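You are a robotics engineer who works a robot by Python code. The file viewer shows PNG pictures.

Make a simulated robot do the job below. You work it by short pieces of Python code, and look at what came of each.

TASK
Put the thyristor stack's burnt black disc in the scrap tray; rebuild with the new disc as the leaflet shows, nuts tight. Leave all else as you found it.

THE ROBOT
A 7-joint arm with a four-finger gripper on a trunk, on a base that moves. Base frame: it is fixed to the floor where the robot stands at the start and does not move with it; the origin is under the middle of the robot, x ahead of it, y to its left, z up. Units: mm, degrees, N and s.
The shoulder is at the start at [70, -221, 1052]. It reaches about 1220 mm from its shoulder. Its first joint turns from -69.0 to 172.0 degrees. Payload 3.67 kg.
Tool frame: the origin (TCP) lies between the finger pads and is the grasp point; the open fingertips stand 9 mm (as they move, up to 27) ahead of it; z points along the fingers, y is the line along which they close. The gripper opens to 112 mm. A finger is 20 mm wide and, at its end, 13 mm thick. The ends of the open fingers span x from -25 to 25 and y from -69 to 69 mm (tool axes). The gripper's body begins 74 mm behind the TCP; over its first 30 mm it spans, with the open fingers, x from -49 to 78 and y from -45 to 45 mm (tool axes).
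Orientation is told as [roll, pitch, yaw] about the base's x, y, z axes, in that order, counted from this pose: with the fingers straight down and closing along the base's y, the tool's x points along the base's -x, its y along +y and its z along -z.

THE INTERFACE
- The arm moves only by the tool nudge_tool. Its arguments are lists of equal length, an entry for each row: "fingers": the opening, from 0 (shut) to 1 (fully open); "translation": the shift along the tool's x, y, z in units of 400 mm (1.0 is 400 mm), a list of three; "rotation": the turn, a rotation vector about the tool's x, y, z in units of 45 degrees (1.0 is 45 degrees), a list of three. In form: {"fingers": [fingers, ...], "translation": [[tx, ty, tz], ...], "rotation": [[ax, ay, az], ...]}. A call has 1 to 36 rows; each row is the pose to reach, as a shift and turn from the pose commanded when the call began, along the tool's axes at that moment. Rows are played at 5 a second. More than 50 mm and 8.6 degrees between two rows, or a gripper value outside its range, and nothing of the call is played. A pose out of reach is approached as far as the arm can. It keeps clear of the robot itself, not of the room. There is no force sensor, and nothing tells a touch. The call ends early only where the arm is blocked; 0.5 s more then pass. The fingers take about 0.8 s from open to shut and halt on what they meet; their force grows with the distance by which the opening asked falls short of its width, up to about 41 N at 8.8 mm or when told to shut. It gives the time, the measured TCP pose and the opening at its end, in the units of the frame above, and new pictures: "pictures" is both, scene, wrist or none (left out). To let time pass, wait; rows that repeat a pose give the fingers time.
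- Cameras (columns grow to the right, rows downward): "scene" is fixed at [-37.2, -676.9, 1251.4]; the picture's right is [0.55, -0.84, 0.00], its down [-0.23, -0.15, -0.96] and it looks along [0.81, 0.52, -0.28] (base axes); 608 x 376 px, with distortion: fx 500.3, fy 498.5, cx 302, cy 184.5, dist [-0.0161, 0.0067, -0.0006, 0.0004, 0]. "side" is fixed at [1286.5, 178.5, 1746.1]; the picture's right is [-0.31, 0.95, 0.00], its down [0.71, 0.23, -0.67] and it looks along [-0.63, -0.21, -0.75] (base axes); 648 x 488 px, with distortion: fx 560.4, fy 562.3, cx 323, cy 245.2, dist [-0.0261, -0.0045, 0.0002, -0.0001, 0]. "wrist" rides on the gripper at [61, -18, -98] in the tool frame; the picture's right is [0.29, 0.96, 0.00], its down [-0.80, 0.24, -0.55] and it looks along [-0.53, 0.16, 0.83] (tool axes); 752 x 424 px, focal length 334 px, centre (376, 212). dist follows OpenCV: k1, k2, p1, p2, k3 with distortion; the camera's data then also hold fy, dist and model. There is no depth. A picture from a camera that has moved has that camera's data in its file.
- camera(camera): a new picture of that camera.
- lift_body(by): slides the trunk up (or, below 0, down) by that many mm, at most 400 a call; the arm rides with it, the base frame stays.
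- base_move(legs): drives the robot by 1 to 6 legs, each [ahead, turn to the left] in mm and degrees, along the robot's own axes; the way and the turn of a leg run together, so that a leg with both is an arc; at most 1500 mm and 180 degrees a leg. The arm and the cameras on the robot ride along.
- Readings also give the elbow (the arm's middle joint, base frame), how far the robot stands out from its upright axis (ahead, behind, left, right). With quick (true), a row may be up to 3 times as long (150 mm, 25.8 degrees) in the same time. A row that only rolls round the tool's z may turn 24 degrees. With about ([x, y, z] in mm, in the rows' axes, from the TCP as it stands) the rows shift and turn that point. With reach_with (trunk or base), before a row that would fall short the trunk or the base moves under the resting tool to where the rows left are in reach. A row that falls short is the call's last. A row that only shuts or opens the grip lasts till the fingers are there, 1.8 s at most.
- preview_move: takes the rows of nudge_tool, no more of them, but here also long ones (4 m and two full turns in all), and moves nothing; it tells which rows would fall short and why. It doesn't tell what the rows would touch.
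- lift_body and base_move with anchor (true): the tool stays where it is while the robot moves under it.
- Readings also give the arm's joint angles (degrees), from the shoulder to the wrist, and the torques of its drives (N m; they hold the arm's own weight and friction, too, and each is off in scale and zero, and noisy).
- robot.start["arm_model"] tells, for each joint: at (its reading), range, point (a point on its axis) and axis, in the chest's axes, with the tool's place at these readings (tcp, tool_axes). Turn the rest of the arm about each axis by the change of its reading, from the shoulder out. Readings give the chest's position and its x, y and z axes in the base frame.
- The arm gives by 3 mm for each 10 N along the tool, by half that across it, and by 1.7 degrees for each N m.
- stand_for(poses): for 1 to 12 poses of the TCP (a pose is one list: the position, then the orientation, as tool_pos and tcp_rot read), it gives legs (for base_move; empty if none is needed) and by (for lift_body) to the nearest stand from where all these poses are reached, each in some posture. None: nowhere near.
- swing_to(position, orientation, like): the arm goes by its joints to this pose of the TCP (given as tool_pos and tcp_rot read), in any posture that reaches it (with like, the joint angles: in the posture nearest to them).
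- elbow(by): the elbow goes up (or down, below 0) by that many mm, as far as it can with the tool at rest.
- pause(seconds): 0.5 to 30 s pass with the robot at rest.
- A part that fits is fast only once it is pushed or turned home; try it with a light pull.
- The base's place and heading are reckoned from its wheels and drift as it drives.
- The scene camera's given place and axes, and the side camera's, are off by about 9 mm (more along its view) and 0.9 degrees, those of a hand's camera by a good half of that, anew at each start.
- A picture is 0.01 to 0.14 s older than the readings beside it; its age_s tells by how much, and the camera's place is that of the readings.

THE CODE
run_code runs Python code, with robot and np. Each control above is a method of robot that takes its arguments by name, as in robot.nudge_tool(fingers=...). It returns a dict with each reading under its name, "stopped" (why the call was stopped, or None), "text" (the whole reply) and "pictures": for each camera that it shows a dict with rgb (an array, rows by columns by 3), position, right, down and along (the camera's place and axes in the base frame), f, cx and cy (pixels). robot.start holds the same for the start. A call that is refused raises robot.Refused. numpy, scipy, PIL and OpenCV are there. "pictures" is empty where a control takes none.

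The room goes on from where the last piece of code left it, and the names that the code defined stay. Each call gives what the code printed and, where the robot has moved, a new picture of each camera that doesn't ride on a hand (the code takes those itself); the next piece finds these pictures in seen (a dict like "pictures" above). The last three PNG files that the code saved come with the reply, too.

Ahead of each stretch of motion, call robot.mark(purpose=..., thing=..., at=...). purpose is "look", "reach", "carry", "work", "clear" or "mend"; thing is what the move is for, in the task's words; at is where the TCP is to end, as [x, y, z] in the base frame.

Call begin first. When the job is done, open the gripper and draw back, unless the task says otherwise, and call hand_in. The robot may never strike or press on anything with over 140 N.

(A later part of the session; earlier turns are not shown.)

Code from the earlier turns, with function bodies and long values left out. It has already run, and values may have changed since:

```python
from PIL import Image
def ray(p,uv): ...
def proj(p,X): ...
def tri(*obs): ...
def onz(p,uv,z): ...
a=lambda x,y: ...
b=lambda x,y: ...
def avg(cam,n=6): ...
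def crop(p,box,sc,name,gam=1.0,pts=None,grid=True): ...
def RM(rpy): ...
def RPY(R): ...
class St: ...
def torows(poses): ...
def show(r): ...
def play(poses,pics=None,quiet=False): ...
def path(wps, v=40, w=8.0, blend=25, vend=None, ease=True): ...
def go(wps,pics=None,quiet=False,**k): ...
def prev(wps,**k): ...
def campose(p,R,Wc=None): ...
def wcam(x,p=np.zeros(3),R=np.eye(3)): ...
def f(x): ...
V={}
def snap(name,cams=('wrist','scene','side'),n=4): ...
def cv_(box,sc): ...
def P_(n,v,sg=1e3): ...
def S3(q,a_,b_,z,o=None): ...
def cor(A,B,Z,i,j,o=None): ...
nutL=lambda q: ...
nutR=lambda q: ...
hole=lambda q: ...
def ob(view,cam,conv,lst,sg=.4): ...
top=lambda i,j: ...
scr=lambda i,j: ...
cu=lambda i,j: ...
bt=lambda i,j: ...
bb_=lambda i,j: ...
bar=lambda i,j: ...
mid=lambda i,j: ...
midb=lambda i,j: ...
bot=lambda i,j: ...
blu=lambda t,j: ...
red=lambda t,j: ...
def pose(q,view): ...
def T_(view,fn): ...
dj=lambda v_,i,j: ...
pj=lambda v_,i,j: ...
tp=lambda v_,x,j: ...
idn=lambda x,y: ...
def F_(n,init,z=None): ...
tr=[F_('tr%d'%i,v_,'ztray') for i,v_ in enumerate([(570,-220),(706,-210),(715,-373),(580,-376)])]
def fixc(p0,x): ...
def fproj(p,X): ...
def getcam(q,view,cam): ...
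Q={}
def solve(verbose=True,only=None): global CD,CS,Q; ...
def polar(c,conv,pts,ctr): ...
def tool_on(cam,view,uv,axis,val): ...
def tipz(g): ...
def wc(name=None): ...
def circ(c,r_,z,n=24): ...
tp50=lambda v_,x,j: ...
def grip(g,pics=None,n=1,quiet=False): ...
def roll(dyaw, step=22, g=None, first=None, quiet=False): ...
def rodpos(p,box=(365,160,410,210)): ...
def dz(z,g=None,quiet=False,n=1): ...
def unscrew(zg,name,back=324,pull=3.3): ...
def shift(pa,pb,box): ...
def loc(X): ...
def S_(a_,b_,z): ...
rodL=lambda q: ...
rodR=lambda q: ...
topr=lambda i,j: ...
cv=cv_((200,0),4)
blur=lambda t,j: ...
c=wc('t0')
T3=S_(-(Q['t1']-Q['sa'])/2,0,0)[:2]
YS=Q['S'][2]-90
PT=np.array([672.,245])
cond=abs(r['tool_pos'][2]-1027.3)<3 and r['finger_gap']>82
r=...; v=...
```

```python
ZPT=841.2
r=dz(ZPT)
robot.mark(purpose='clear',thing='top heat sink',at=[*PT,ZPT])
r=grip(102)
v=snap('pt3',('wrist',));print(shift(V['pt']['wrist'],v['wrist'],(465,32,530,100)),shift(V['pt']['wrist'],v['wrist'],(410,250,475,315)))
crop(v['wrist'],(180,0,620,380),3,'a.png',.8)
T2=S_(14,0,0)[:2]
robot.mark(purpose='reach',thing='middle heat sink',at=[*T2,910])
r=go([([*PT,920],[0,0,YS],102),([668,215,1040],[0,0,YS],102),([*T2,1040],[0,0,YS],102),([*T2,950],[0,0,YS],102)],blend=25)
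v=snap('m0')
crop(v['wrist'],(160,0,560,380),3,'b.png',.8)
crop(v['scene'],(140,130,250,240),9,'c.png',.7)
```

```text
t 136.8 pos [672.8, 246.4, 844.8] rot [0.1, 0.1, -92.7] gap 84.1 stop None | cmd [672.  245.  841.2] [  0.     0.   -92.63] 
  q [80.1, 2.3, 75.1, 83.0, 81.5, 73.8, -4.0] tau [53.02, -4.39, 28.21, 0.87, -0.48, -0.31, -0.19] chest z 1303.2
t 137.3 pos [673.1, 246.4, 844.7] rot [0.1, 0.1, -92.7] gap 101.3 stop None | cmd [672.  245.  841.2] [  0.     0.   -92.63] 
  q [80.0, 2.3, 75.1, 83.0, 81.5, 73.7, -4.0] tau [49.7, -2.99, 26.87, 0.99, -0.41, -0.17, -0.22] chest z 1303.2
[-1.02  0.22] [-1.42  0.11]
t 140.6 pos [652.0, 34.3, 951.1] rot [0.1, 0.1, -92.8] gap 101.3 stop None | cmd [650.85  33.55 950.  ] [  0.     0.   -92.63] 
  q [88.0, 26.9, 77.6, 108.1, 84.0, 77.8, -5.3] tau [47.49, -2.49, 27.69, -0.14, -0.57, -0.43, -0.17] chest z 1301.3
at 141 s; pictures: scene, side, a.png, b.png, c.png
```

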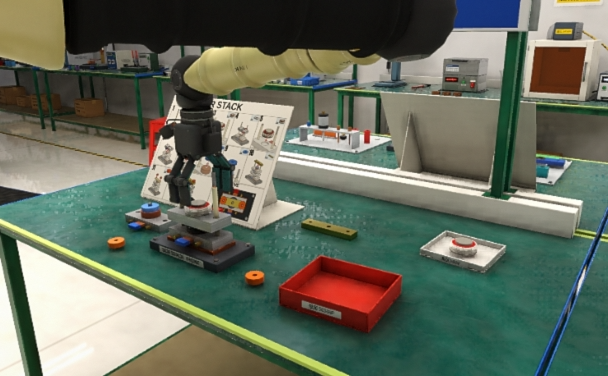

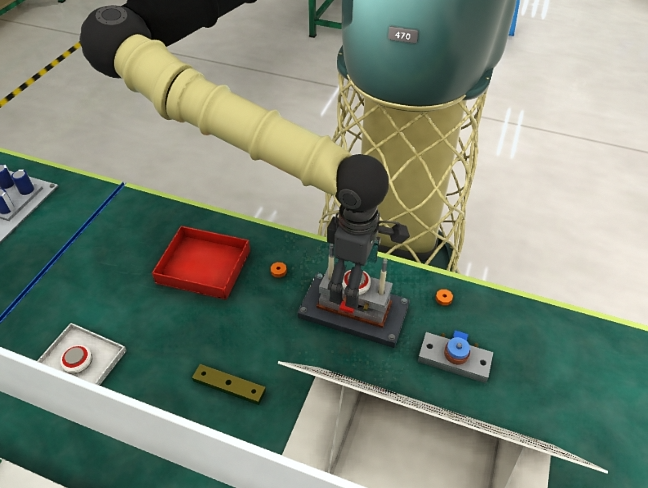

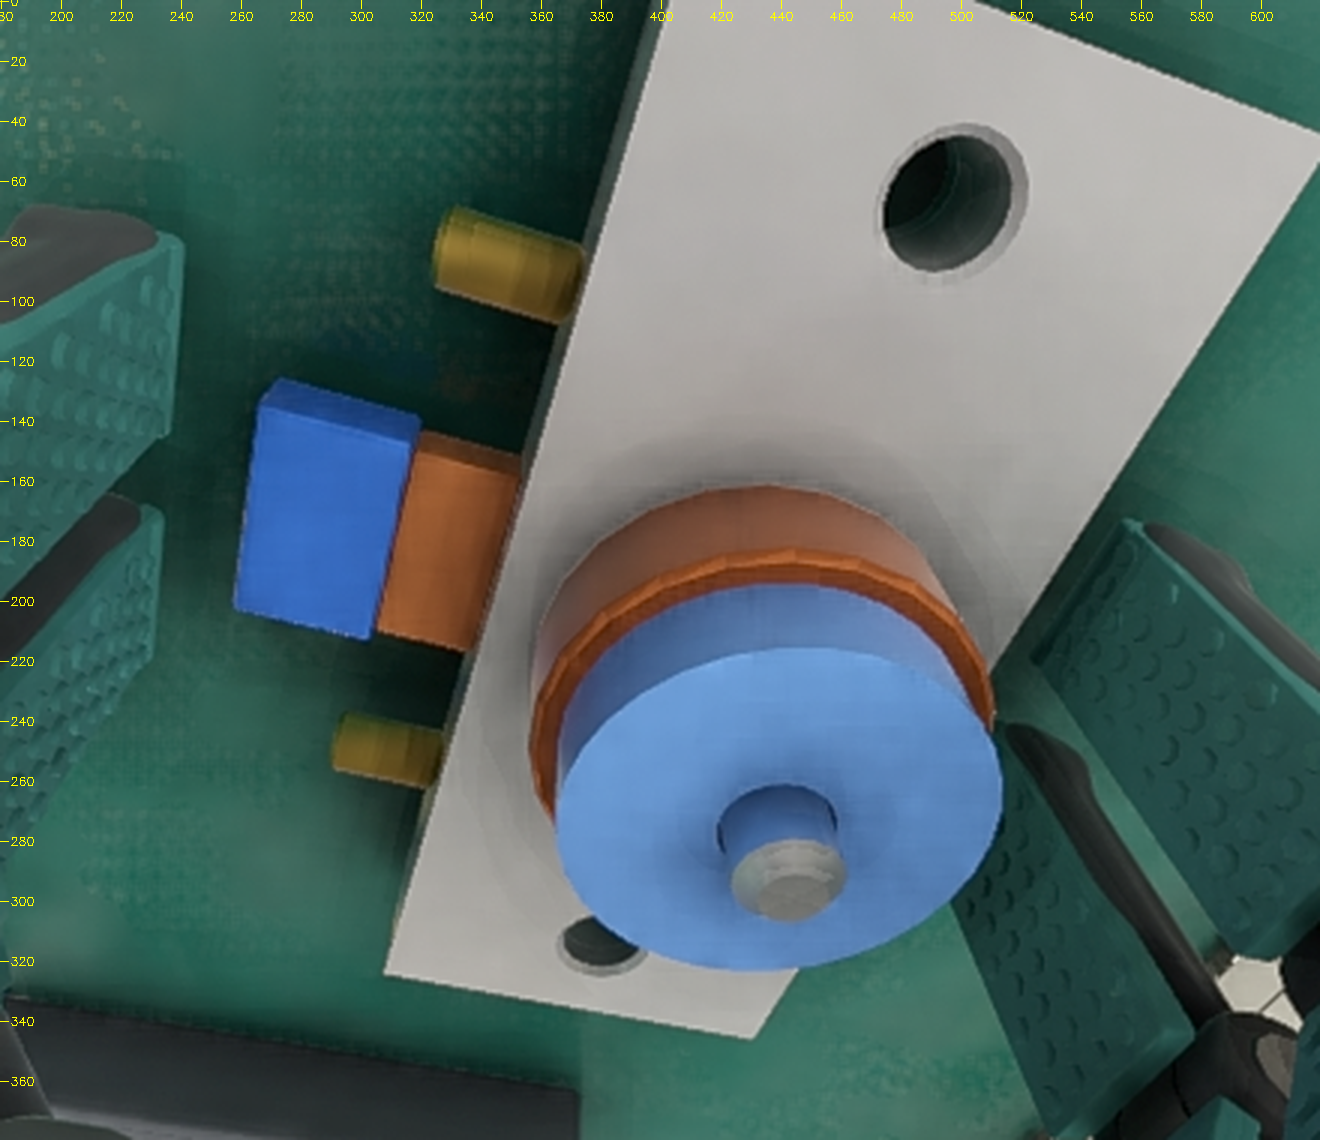

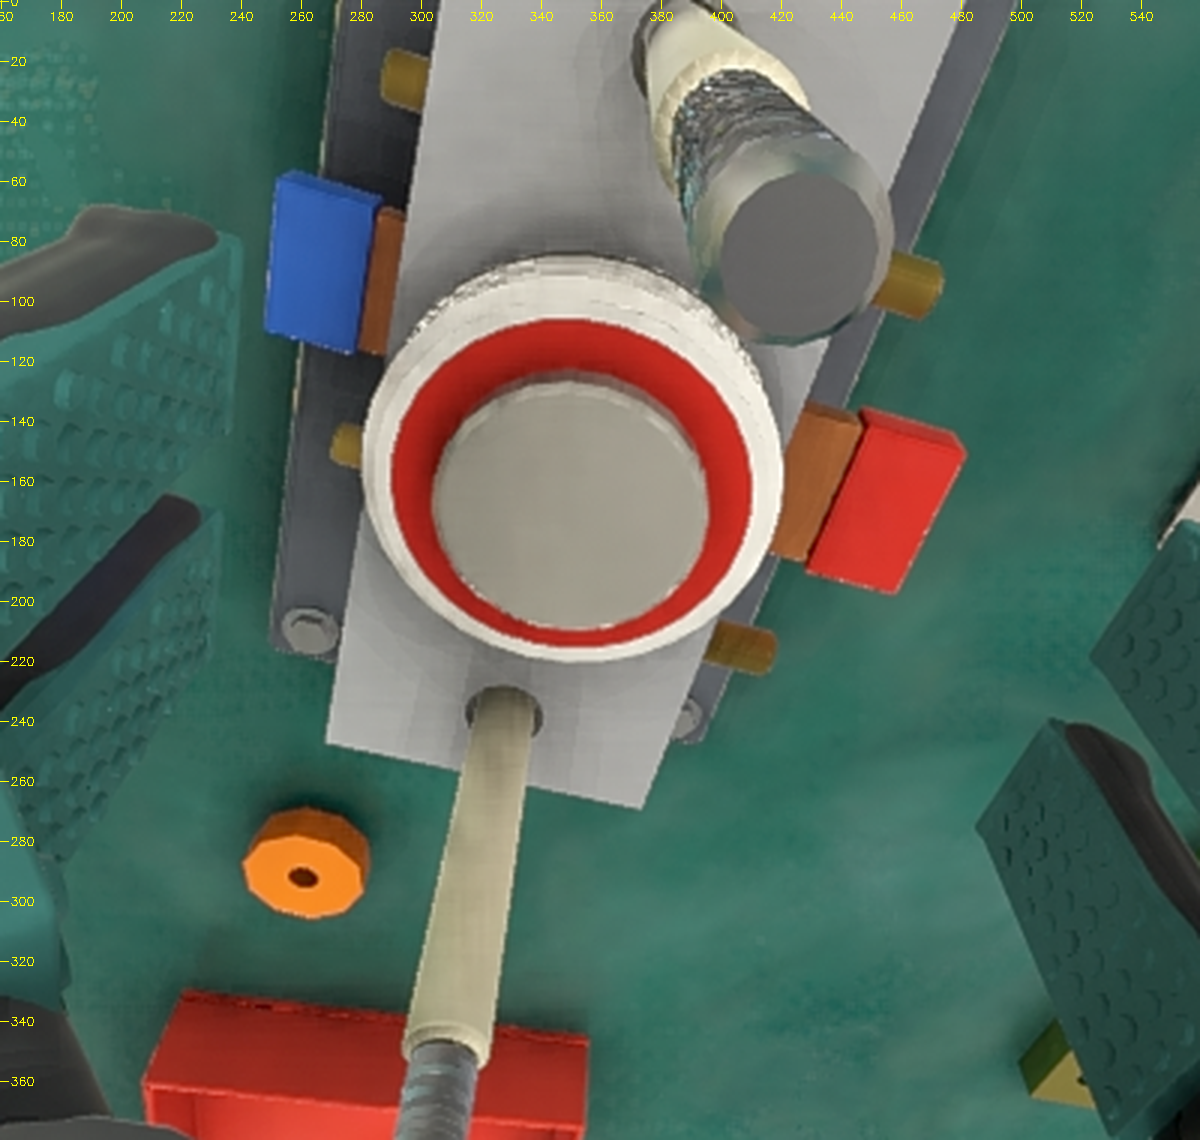

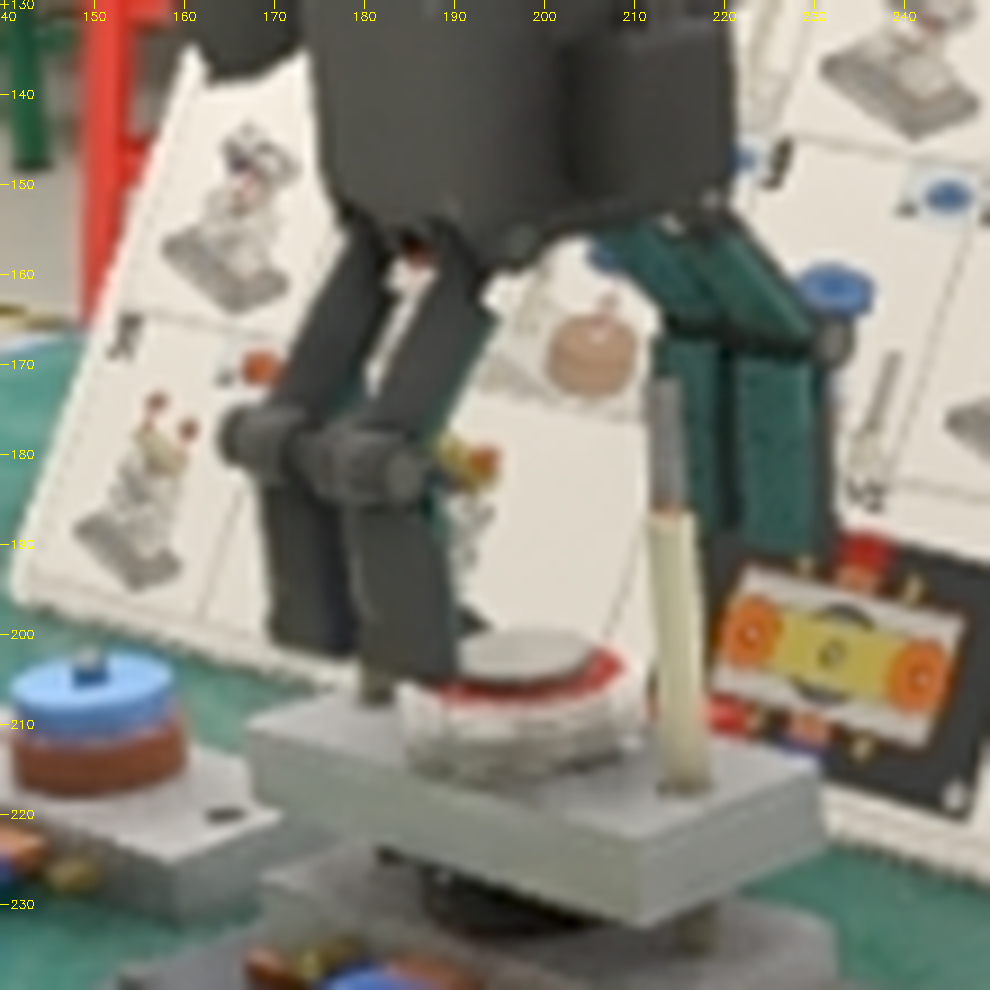

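```python
cv=cv_((160,0),3)
P_('z2r',905);P_('o2r',[0,0,0],[.6,.6,.5]);P_('zt1',861)
midr=lambda i,j:cor('sa','sb','z2r',i,j,'o2r');redr=lambda t,j:cor(t,'tw','zt2r',1,j,'o2r');blu1=lambda t,j:cor(t,'tw','zt1',-1,j,'o1')
ob('m0','wrist',cv,[(rodL,(799,256)),(midr(-1,-1),(326,742)),(midr(1,-1),(642,809)),(redr('t1',1),(966,453)),(redr('t1',-1),(897,595)),(redr('t0',-1),(807,571)),(scr(-1,-1),(310,632)),(blu1('t1',-1),(265,332)),(blu1('t0',-1),(354,354)),(lambda q:np.r_[q['tr0'],q['zt']],(184,990)),(lambda q:np.r_[q['tr1'],q['zt']],(589,1037)),(tr[0],(143,1083))])
P_('e_m0',np.zeros(6),[.7,.7,.5,.13,.13,.1])
solve(only=['cw','S','zrod','z2r','zt2r','z1','zt1','o2r','o1','e_m0','zt'])
c=wc('m0')
def cfit(c,uvs,z):
    P=np.array([onz(c,u,z)[:2] for u in uvs]);A=np.c_[2*P,np.ones(len(P))];x=np.linalg.lstsq(A,(P**2).sum(1),rcond=None)[0];r_=np.sqrt(x[2]+x[:2]@x[:2])
    return x[:2],r_,np.abs(np.linalg.norm(P-x[:2],axis=1)-r_).max()
for z in (922,924,926,928):
    o=cfit(c,[cv(*x) for x in[(432,503),(709,516),(572,629),(570,381)]],z);o2=cfit(c,[cv(*x) for x in[(391,470),(752,490),(575,647),(568,318)]],z);o3=cfit(c,[cv(*x) for x in[(362,460),(783,480),(575,662),(430,603),(712,613)]],z)
    print(z,'pole',loc(o[0]),o[1:],'red',loc(o2[0]),o2[1:],'body',loc(o3[0]),o3[1:])
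T2=S_(14,0,0)[:2];YS=Q['S'][2]-90
r=go([([*T2,935],[0,-4,YS],102),([*T2,920],[0,-4,YS],102)],v=15,blend=0)
v=snap('m1')
crop(v['side'],(310,210,420,340),8,'b.png',.6)
crop(v['scene'],(140,130,250,240),9,'c.png',.7)
```

```text
rms 0.8328376663903672 prior 38.603077930902494 it 1
  outlier ('n2', 'wrist') [444.7  75.1] [0.07 1.76]
  outlier (None, 'side') [228 289] [-4.28  0.28]
cw [-3.61 -4.07  9.28 -0.62 -0.16 -0.09] +- [0.26 0.21 1.11 0.06 0.07 0.08]
S [636.95  34.23  -2.63] +- [0.27 0.28 0.1 ]
zrod 998.586 +- 1.1 ; z2r 906.008 +- 1.19 ; zt2r 899.444 +- 1.24 ; z1 867.265 +- 1.3 ; zt1 859.499 +- 1.47 ; o2r [-0.08  0.16  0.06] +- [0.25 0.25 0.21]
o1 [-0.62 -0.93  0.27] +- [0.21 0.26 0.2 ]
e_m0 [-0.43 -0.17 -0.18  0.03 -0.02 -0.04] +- [0.29 0.3  0.39 0.08 0.09 0.07]
zt 821.156 +- 1.31 ; 922 pole [ 0.01 -2.12] (np.float64(17.784708702659636), np.float64(0.04373163566456029)) red [-0.38  0.07] (np.float64(22.972466911244673), np.float64(0.017623132447972978)) body [-0.58  1.32] (np.float64(26.497866282489237), np.float64(0.3453266765179741))
924 pole [-0.14 -1.11] (np.float64(17.479544796250565), np.float64(0.04298125411501985)) red [-0.52  1.05] (np.float64(22.578287402363706), np.float64(0.017320740989323014)) body [-0.71  2.28] (np.float64(26.043195220873944), np.float64(0.3394012919992484))
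926 pole [-0.28 -0.09] (np.float64(17.174380889842546), np.float64(0.04223087256177749)) red [-0.66  2.03] (np.float64(22.184107893437485), np.float64(0.01701834956989856)) body [-0.85  3.24] (np.float64(25.588524159275877), np.float64(0.3334759074849103))
928 pole [-0.43  0.93] (np.float64(16.869216983442534), np.float64(0.04148049102360929)) red [-0.8  3. ] (np.float64(21.789928384530338), np.float64(0.016715958129172037)) body [-0.99  4.2 ] (np.float64(25.13385309767976), np.float64(0.3275505229726505))
t 141.7 pos [651.7, 34.5, 921.7] rot [0.0, -3.8, -92.7] gap 101.3 stop None | cmd [650.94  33.59 920.  ] [  0.    -4.   -92.63] 
  q [86.9, 24.7, 75.7, 106.0, 82.5, 79.6, -4.7] tau [47.95, -1.41, 28.1, 0.98, -0.5, -0.19, -0.26] chest z 1299.9
at 142 s; pictures: scene, side, b.png, c.png
```

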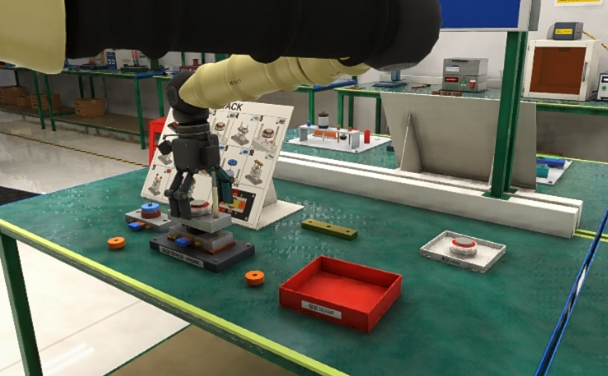

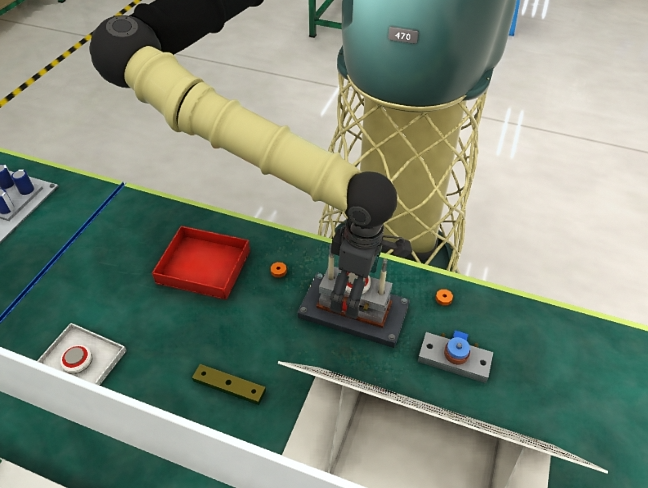

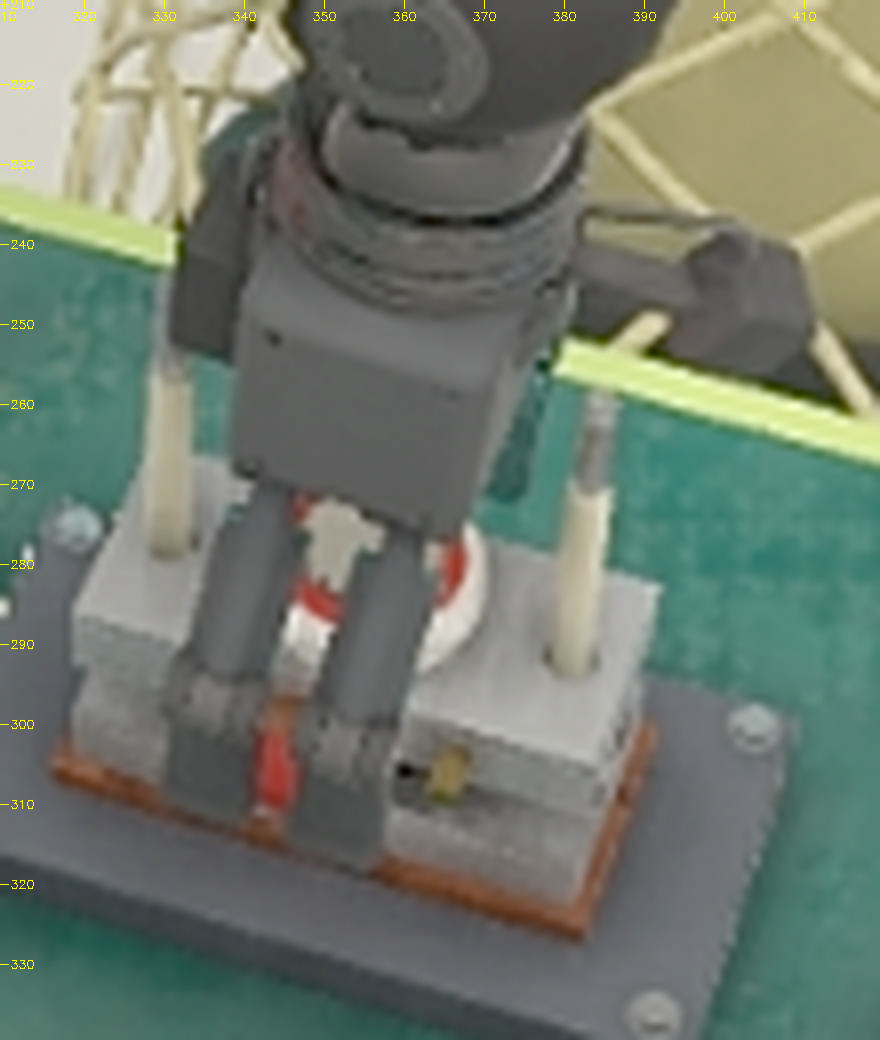

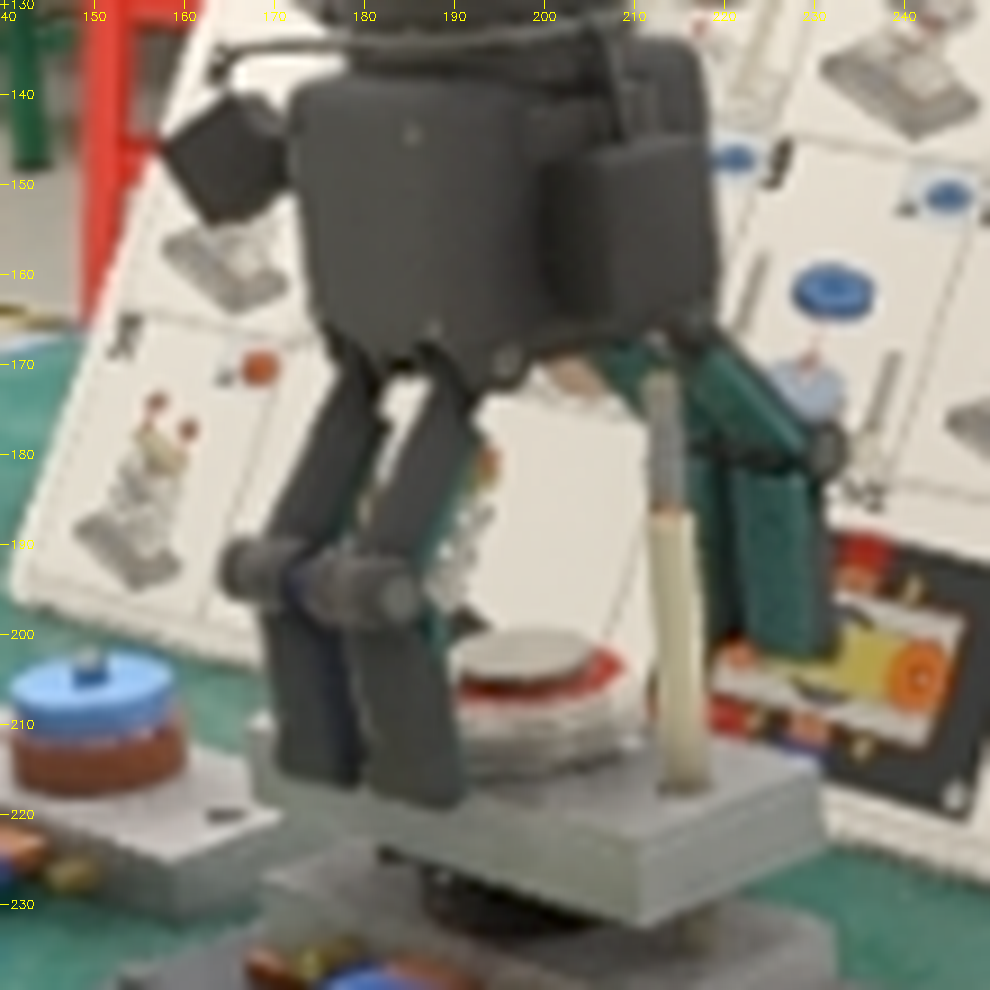

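```python
EM=[0,-4,YS];T2g=T2+np.array([0,.5])
r=go([([*T2g,910],EM,102)],v=8)
v=snap('m2');crop(v['wrist'],(160,0,560,380),3,'a.png',.8)
PM=np.array([760.,-135])
robot.mark(purpose='carry',thing='middle heat sink with the good disc',at=[*PM,843])
r=grip(72);v=snap('m3')
if 80<r['finger_gap']<86:
    r=go([([*T2g,924],EM,72)],v=8)
    v=snap('m4')
    crop(v['wrist'],(160,0,560,380),3,'b.png',.8)
    crop(v['scene'],(140,130,250,250),9,'c.png',.7)
```

```text
t 142.5 pos [651.6, 35.4, 911.8] rot [0.0, -3.8, -92.7] gap 101.3 stop None | cmd [650.94  34.09 910.  ] [  0.    -4.   -92.63] 
  q [86.4, 24.6, 75.2, 105.6, 82.0, 79.0, -4.7] tau [48.53, -1.1, 27.98, 0.64, -0.64, -0.3, -0.27] chest z 1299.9
t 143.3 pos [651.6, 35.4, 911.8] rot [0.3, -4.1, -92.7] gap 83.9 stop None | cmd [650.94  34.09 910.  ] [  0.    -4.   -92.63] 
  q [86.5, 24.4, 75.0, 105.7, 81.6, 79.2, -4.4] tau [46.69, -1.45, 26.77, 1.64, -0.22, -0.18, -0.37] chest z 1299.9
t 144.5 pos [648.5, 34.3, 928.4] rot [-0.4, -4.0, -92.3] gap 72.8 stop None | cmd [650.94  34.09 924.  ] [  0.    -4.   -92.63] 
  q [87.4, 24.6, 75.6, 106.2, 83.4, 79.9, -4.9] tau [49.79, -0.49, 27.78, -6.5, -3.23, -0.9, 0.05] chest z 1300.0
at 145 s; pictures: scene, side, a.png, b.png, c.png
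```

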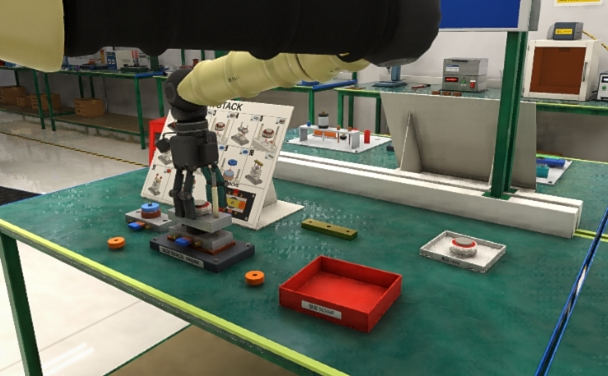

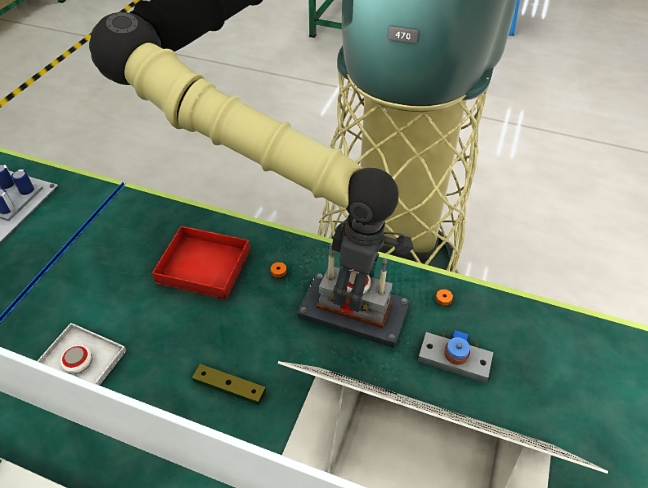

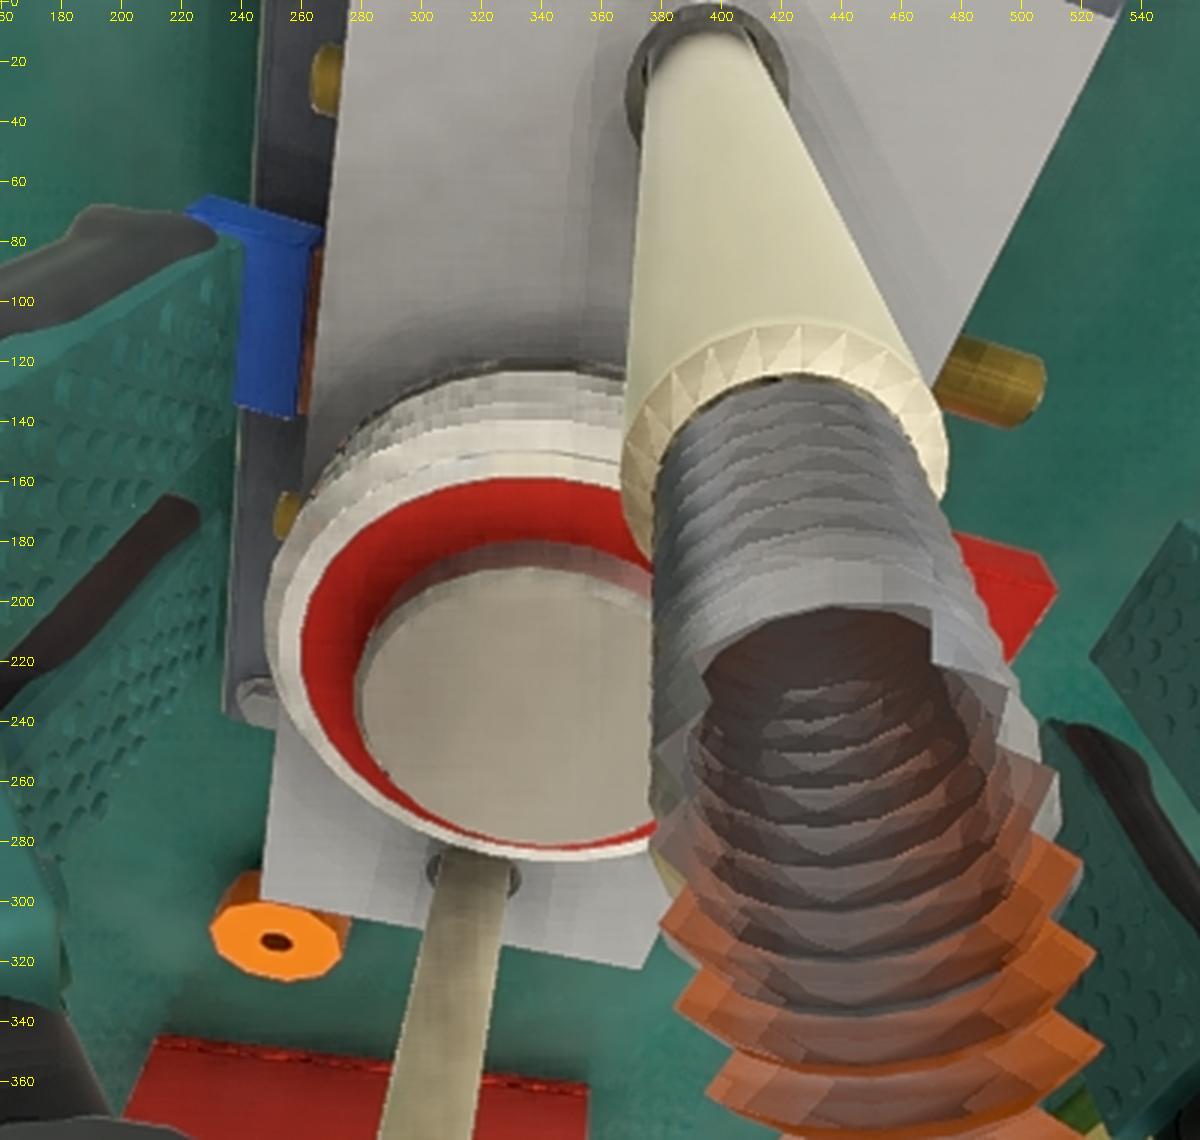

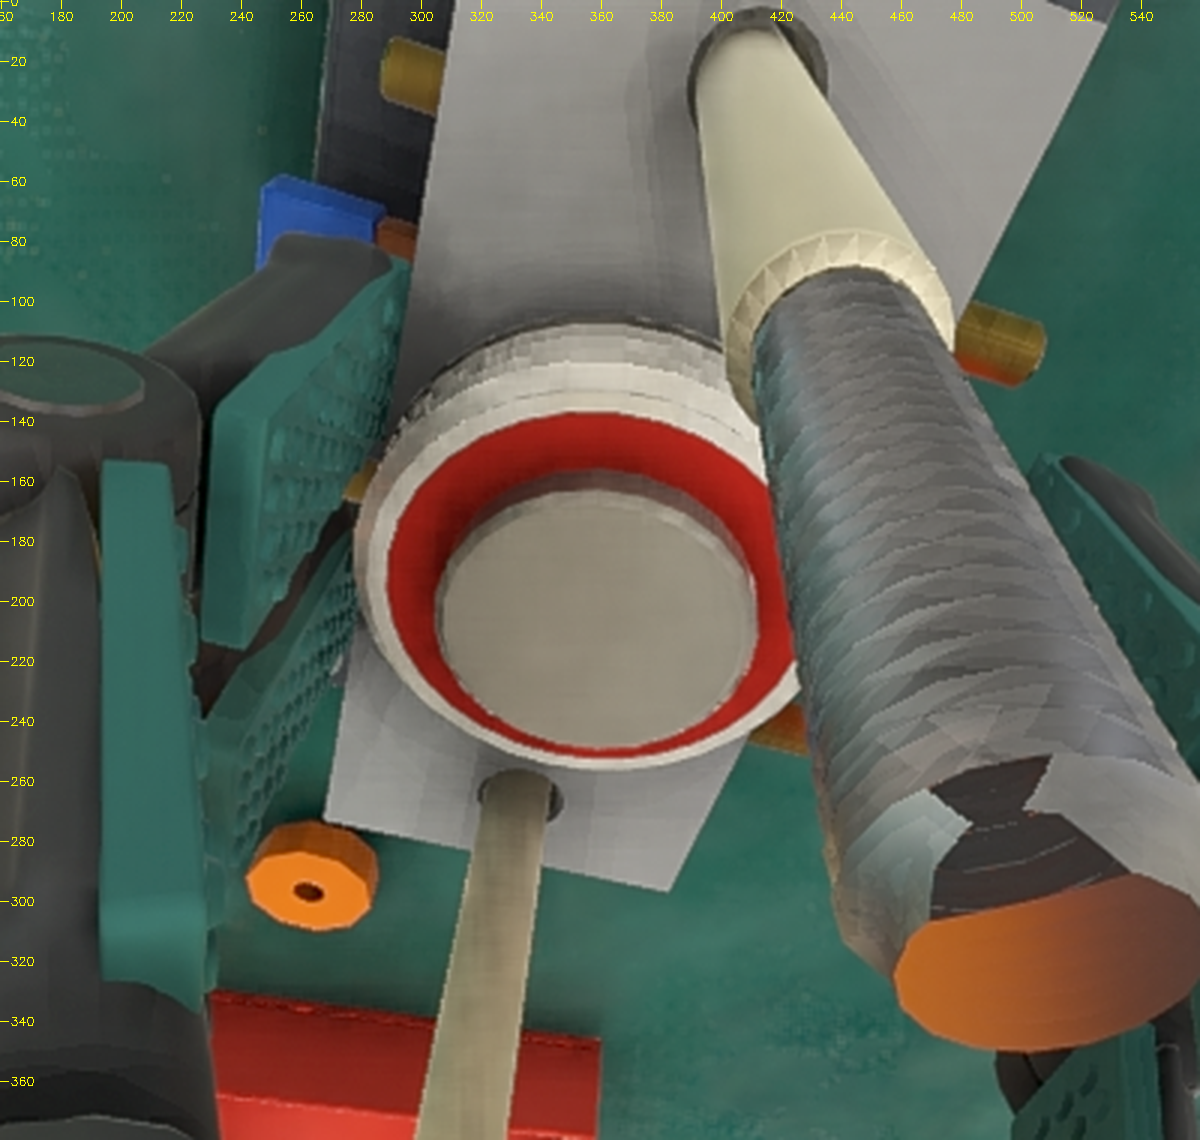

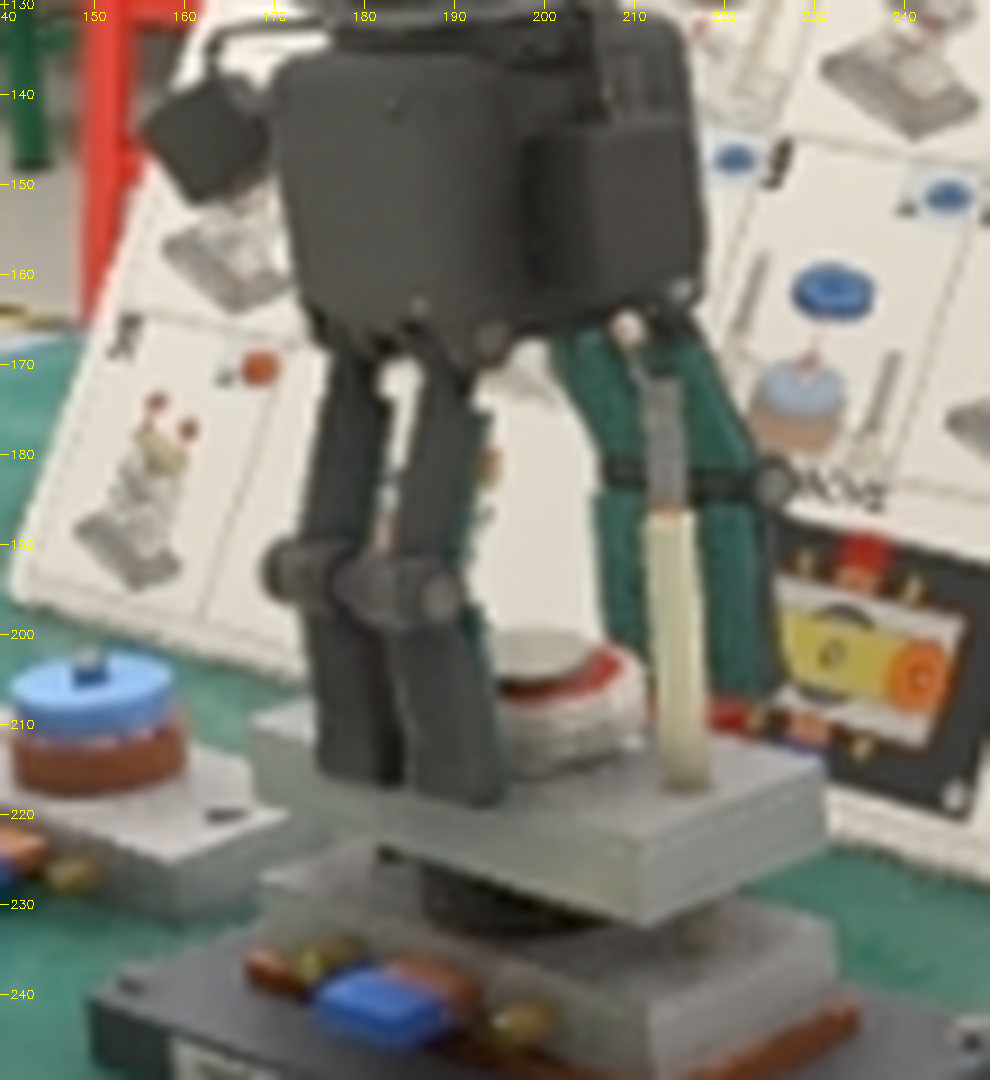

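```python
crop(V['m3']['wrist'],(160,0,640,400),3,'a.png',.8)
A=[]
for k in('m2','m3','m4'):
    crop(V[k]['scene'],(160,175,240,245),7,'t.png',.7);A.append(np.array(Image.open('t.png')))
B=[]
for k in('m2','m3','m4'):
    crop(V[k]['side'],(312,265,392,335),7,'t.png',.6);B.append(np.array(Image.open('t.png')))
Image.fromarray(np.vstack([np.hstack(A),np.hstack(B)])).save('b.png')
crop(V['m4']['wrist'],(160,0,640,400),3,'c.png',.8)
import os;os.remove('t.png')
```

```text
at 145 s; pictures: a.png, b.png, c.png
```

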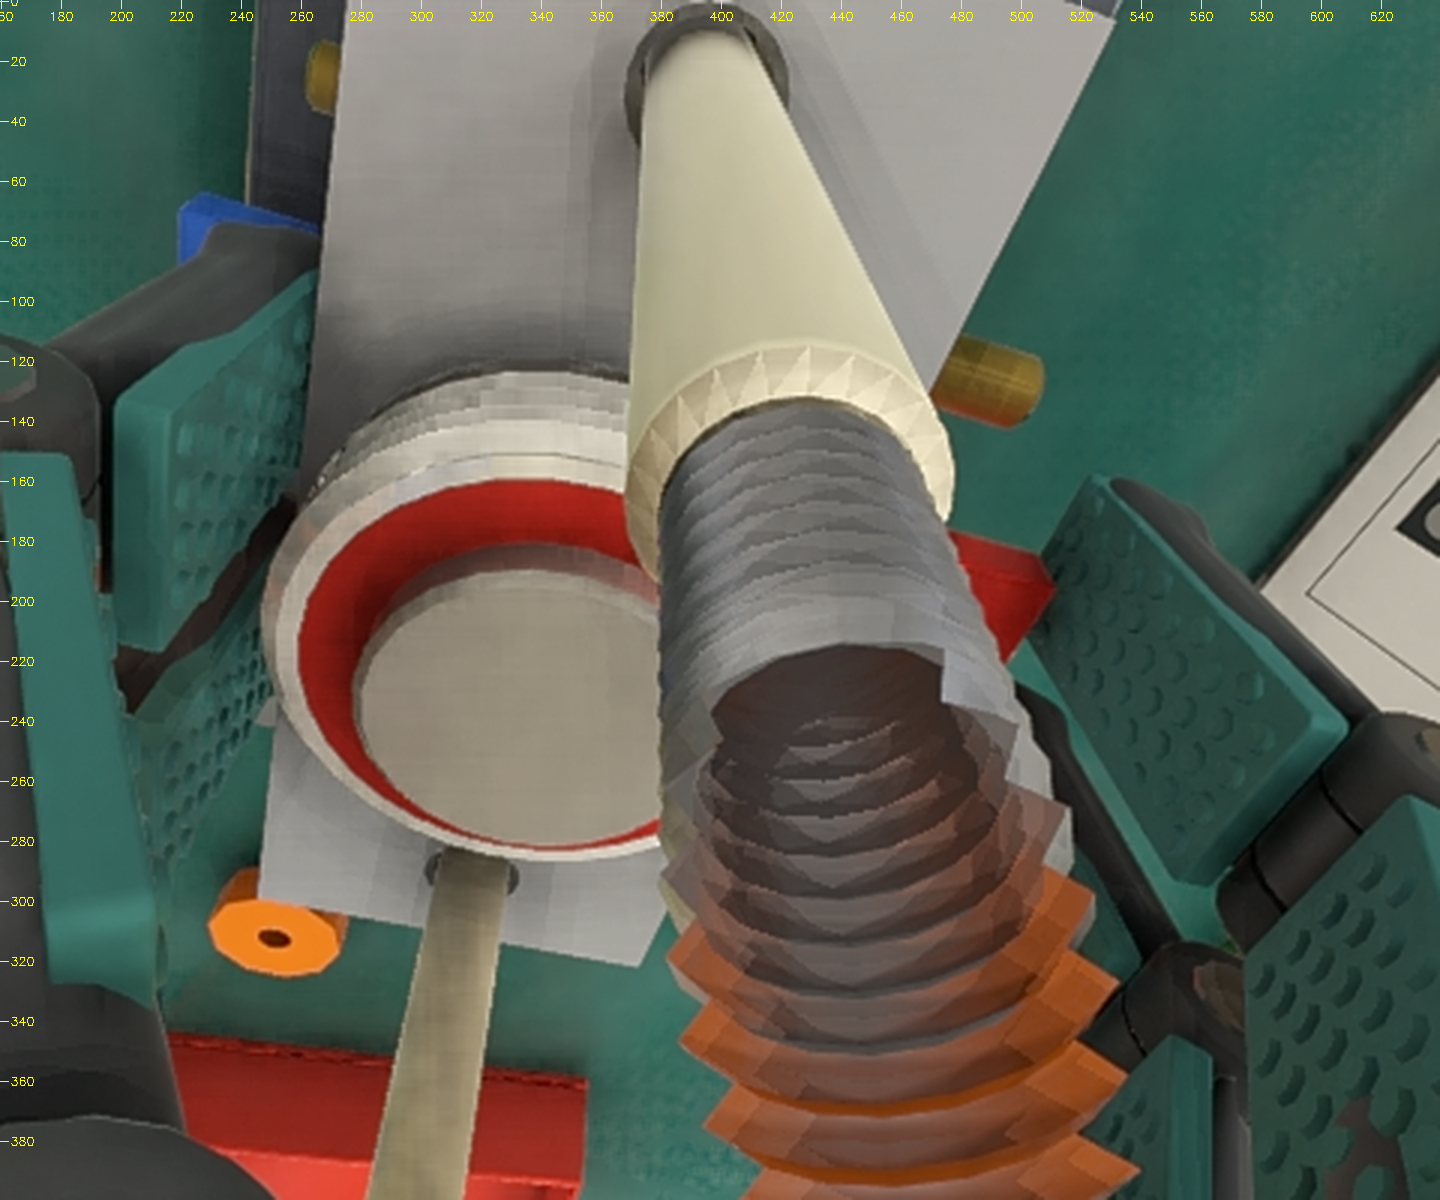

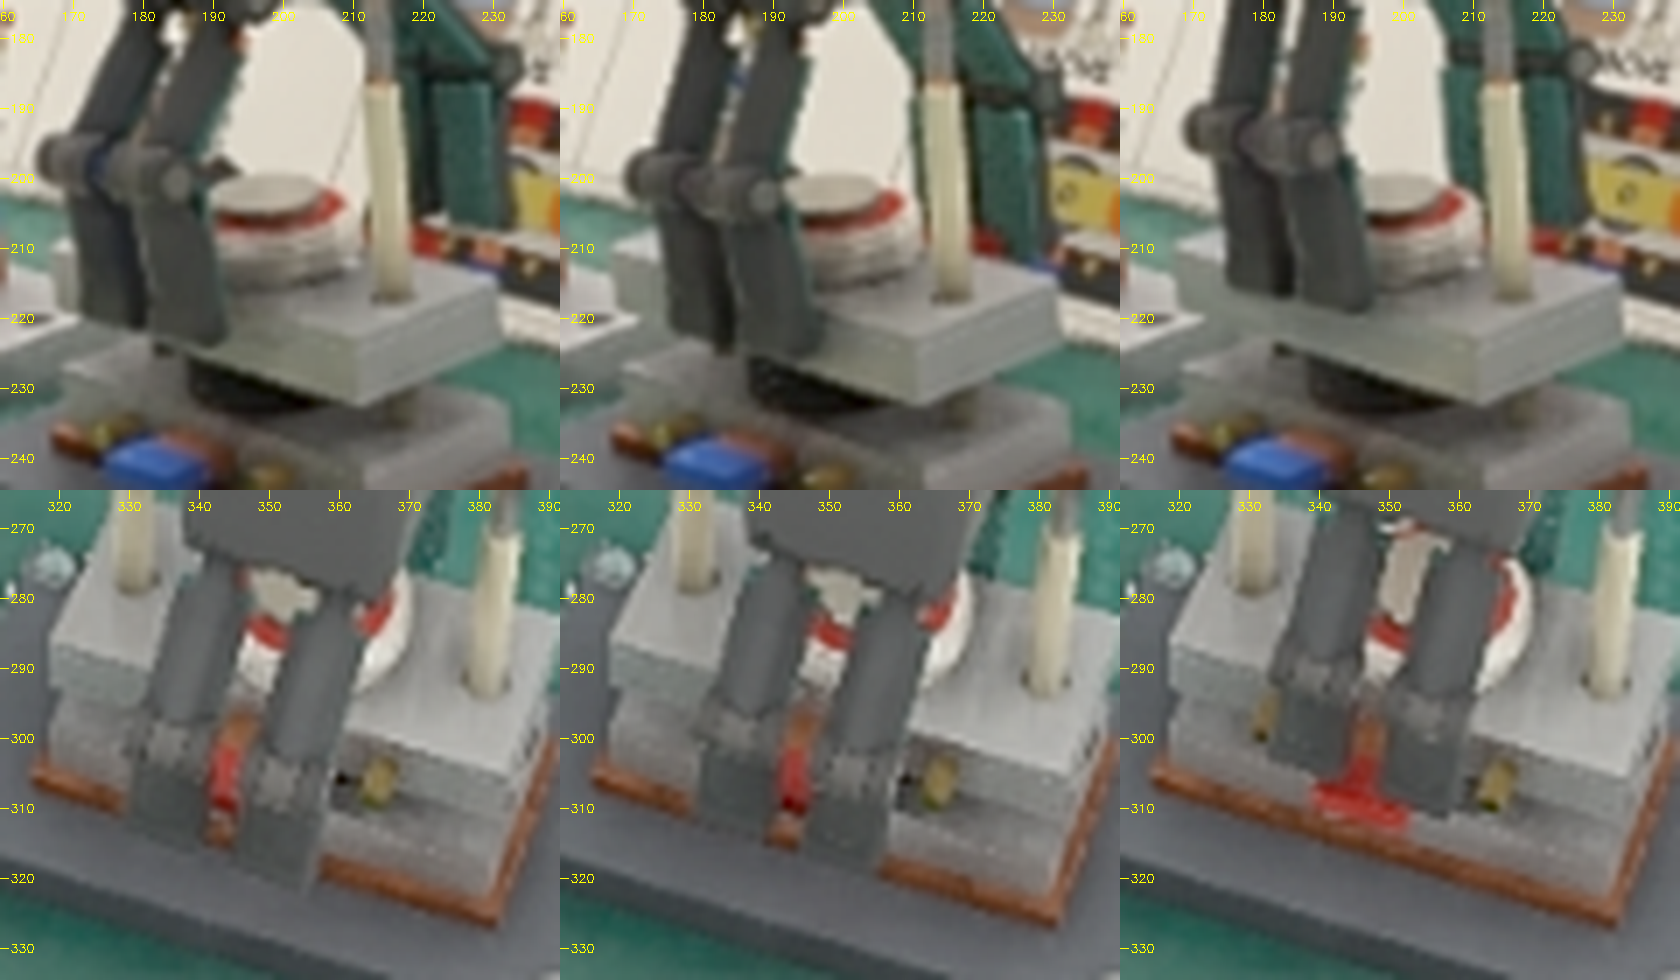

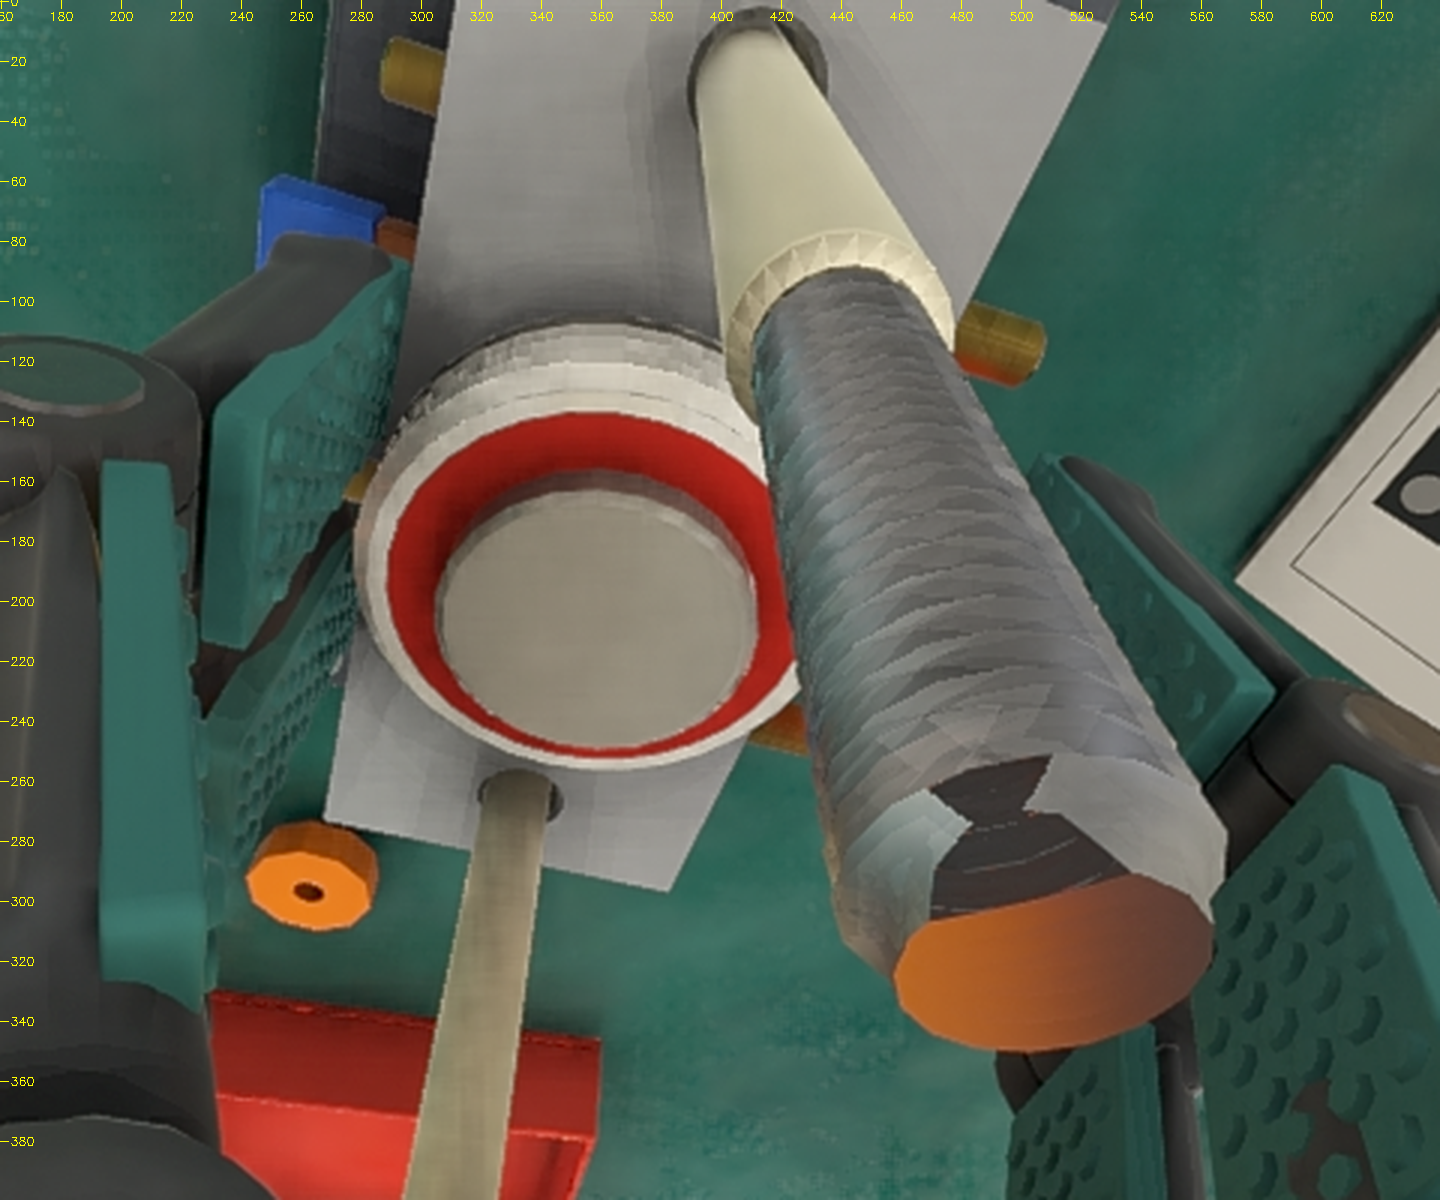

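```python
TC=wcam(Q['cw']);TC['f']=334*Q['fw']
def ton(uv,axis,val):
    o,d=ray(TC,uv);return o+d*(val-o[axis])/d[axis]
cv=cv_((160,0),3)
for y in(42,42.8): print('pad tip',ton(cv(1098,478),1,y),ton(cv(1025,625),1,y),'pad top',ton(cv(1335,730),1,y),'tab top',ton(cv(1055,592),1,y),'tab bottom',ton(cv(1040,552),1,y))
cv=cv_((180,0),3)
print('top sink grip: pad',ton(cv(1095,500),1,42.8),ton(cv(1285,730),1,42.8),'left pad',ton(cv(293,255),1,-42.8),'tab',ton(cv(262,407),1,-42),ton(cv(282,380),1,-42))
pp=proj(TC,[[25,42.8,18.7],[5,42.8,18.7],[25,-42.8,18.7],[5,-42.8,18.7],[-5,-42.8,18.7]])
crop(V['m3']['wrist'],(470,140,560,240),10,'a.png',.6,pts=pp)
crop(V['t2']['wrist'],(220,70,330,230),7,'b.png',.6,pts=pp)
crop(V['m4']['side'],(325,285,375,325),18,'c.png',.6)
```

```text
pad tip [25.78 42.   15.87] [ 6.87 42.   12.96] pad top [ 26.5   42.   -30.22] tab top [12.89 42.   11.2 ] tab bottom [14.23 42.   18.48]
pad tip [25.38 42.8  17.17] [ 6.24 42.8  14.23] pad top [ 26.11  42.8  -29.49] tab top [12.33 42.8  12.45] tab bottom [13.69 42.8  19.82]
top sink grip: pad [28.36 42.8   5.66] [ 26.68  42.8  -30.16] left pad [ 25.2  -42.8   18.14] tab [ 12.37 -42.     8.67] [ 12.19 -42.    17.02]
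at 145 s; pictures: a.png, b.png, c.png
```

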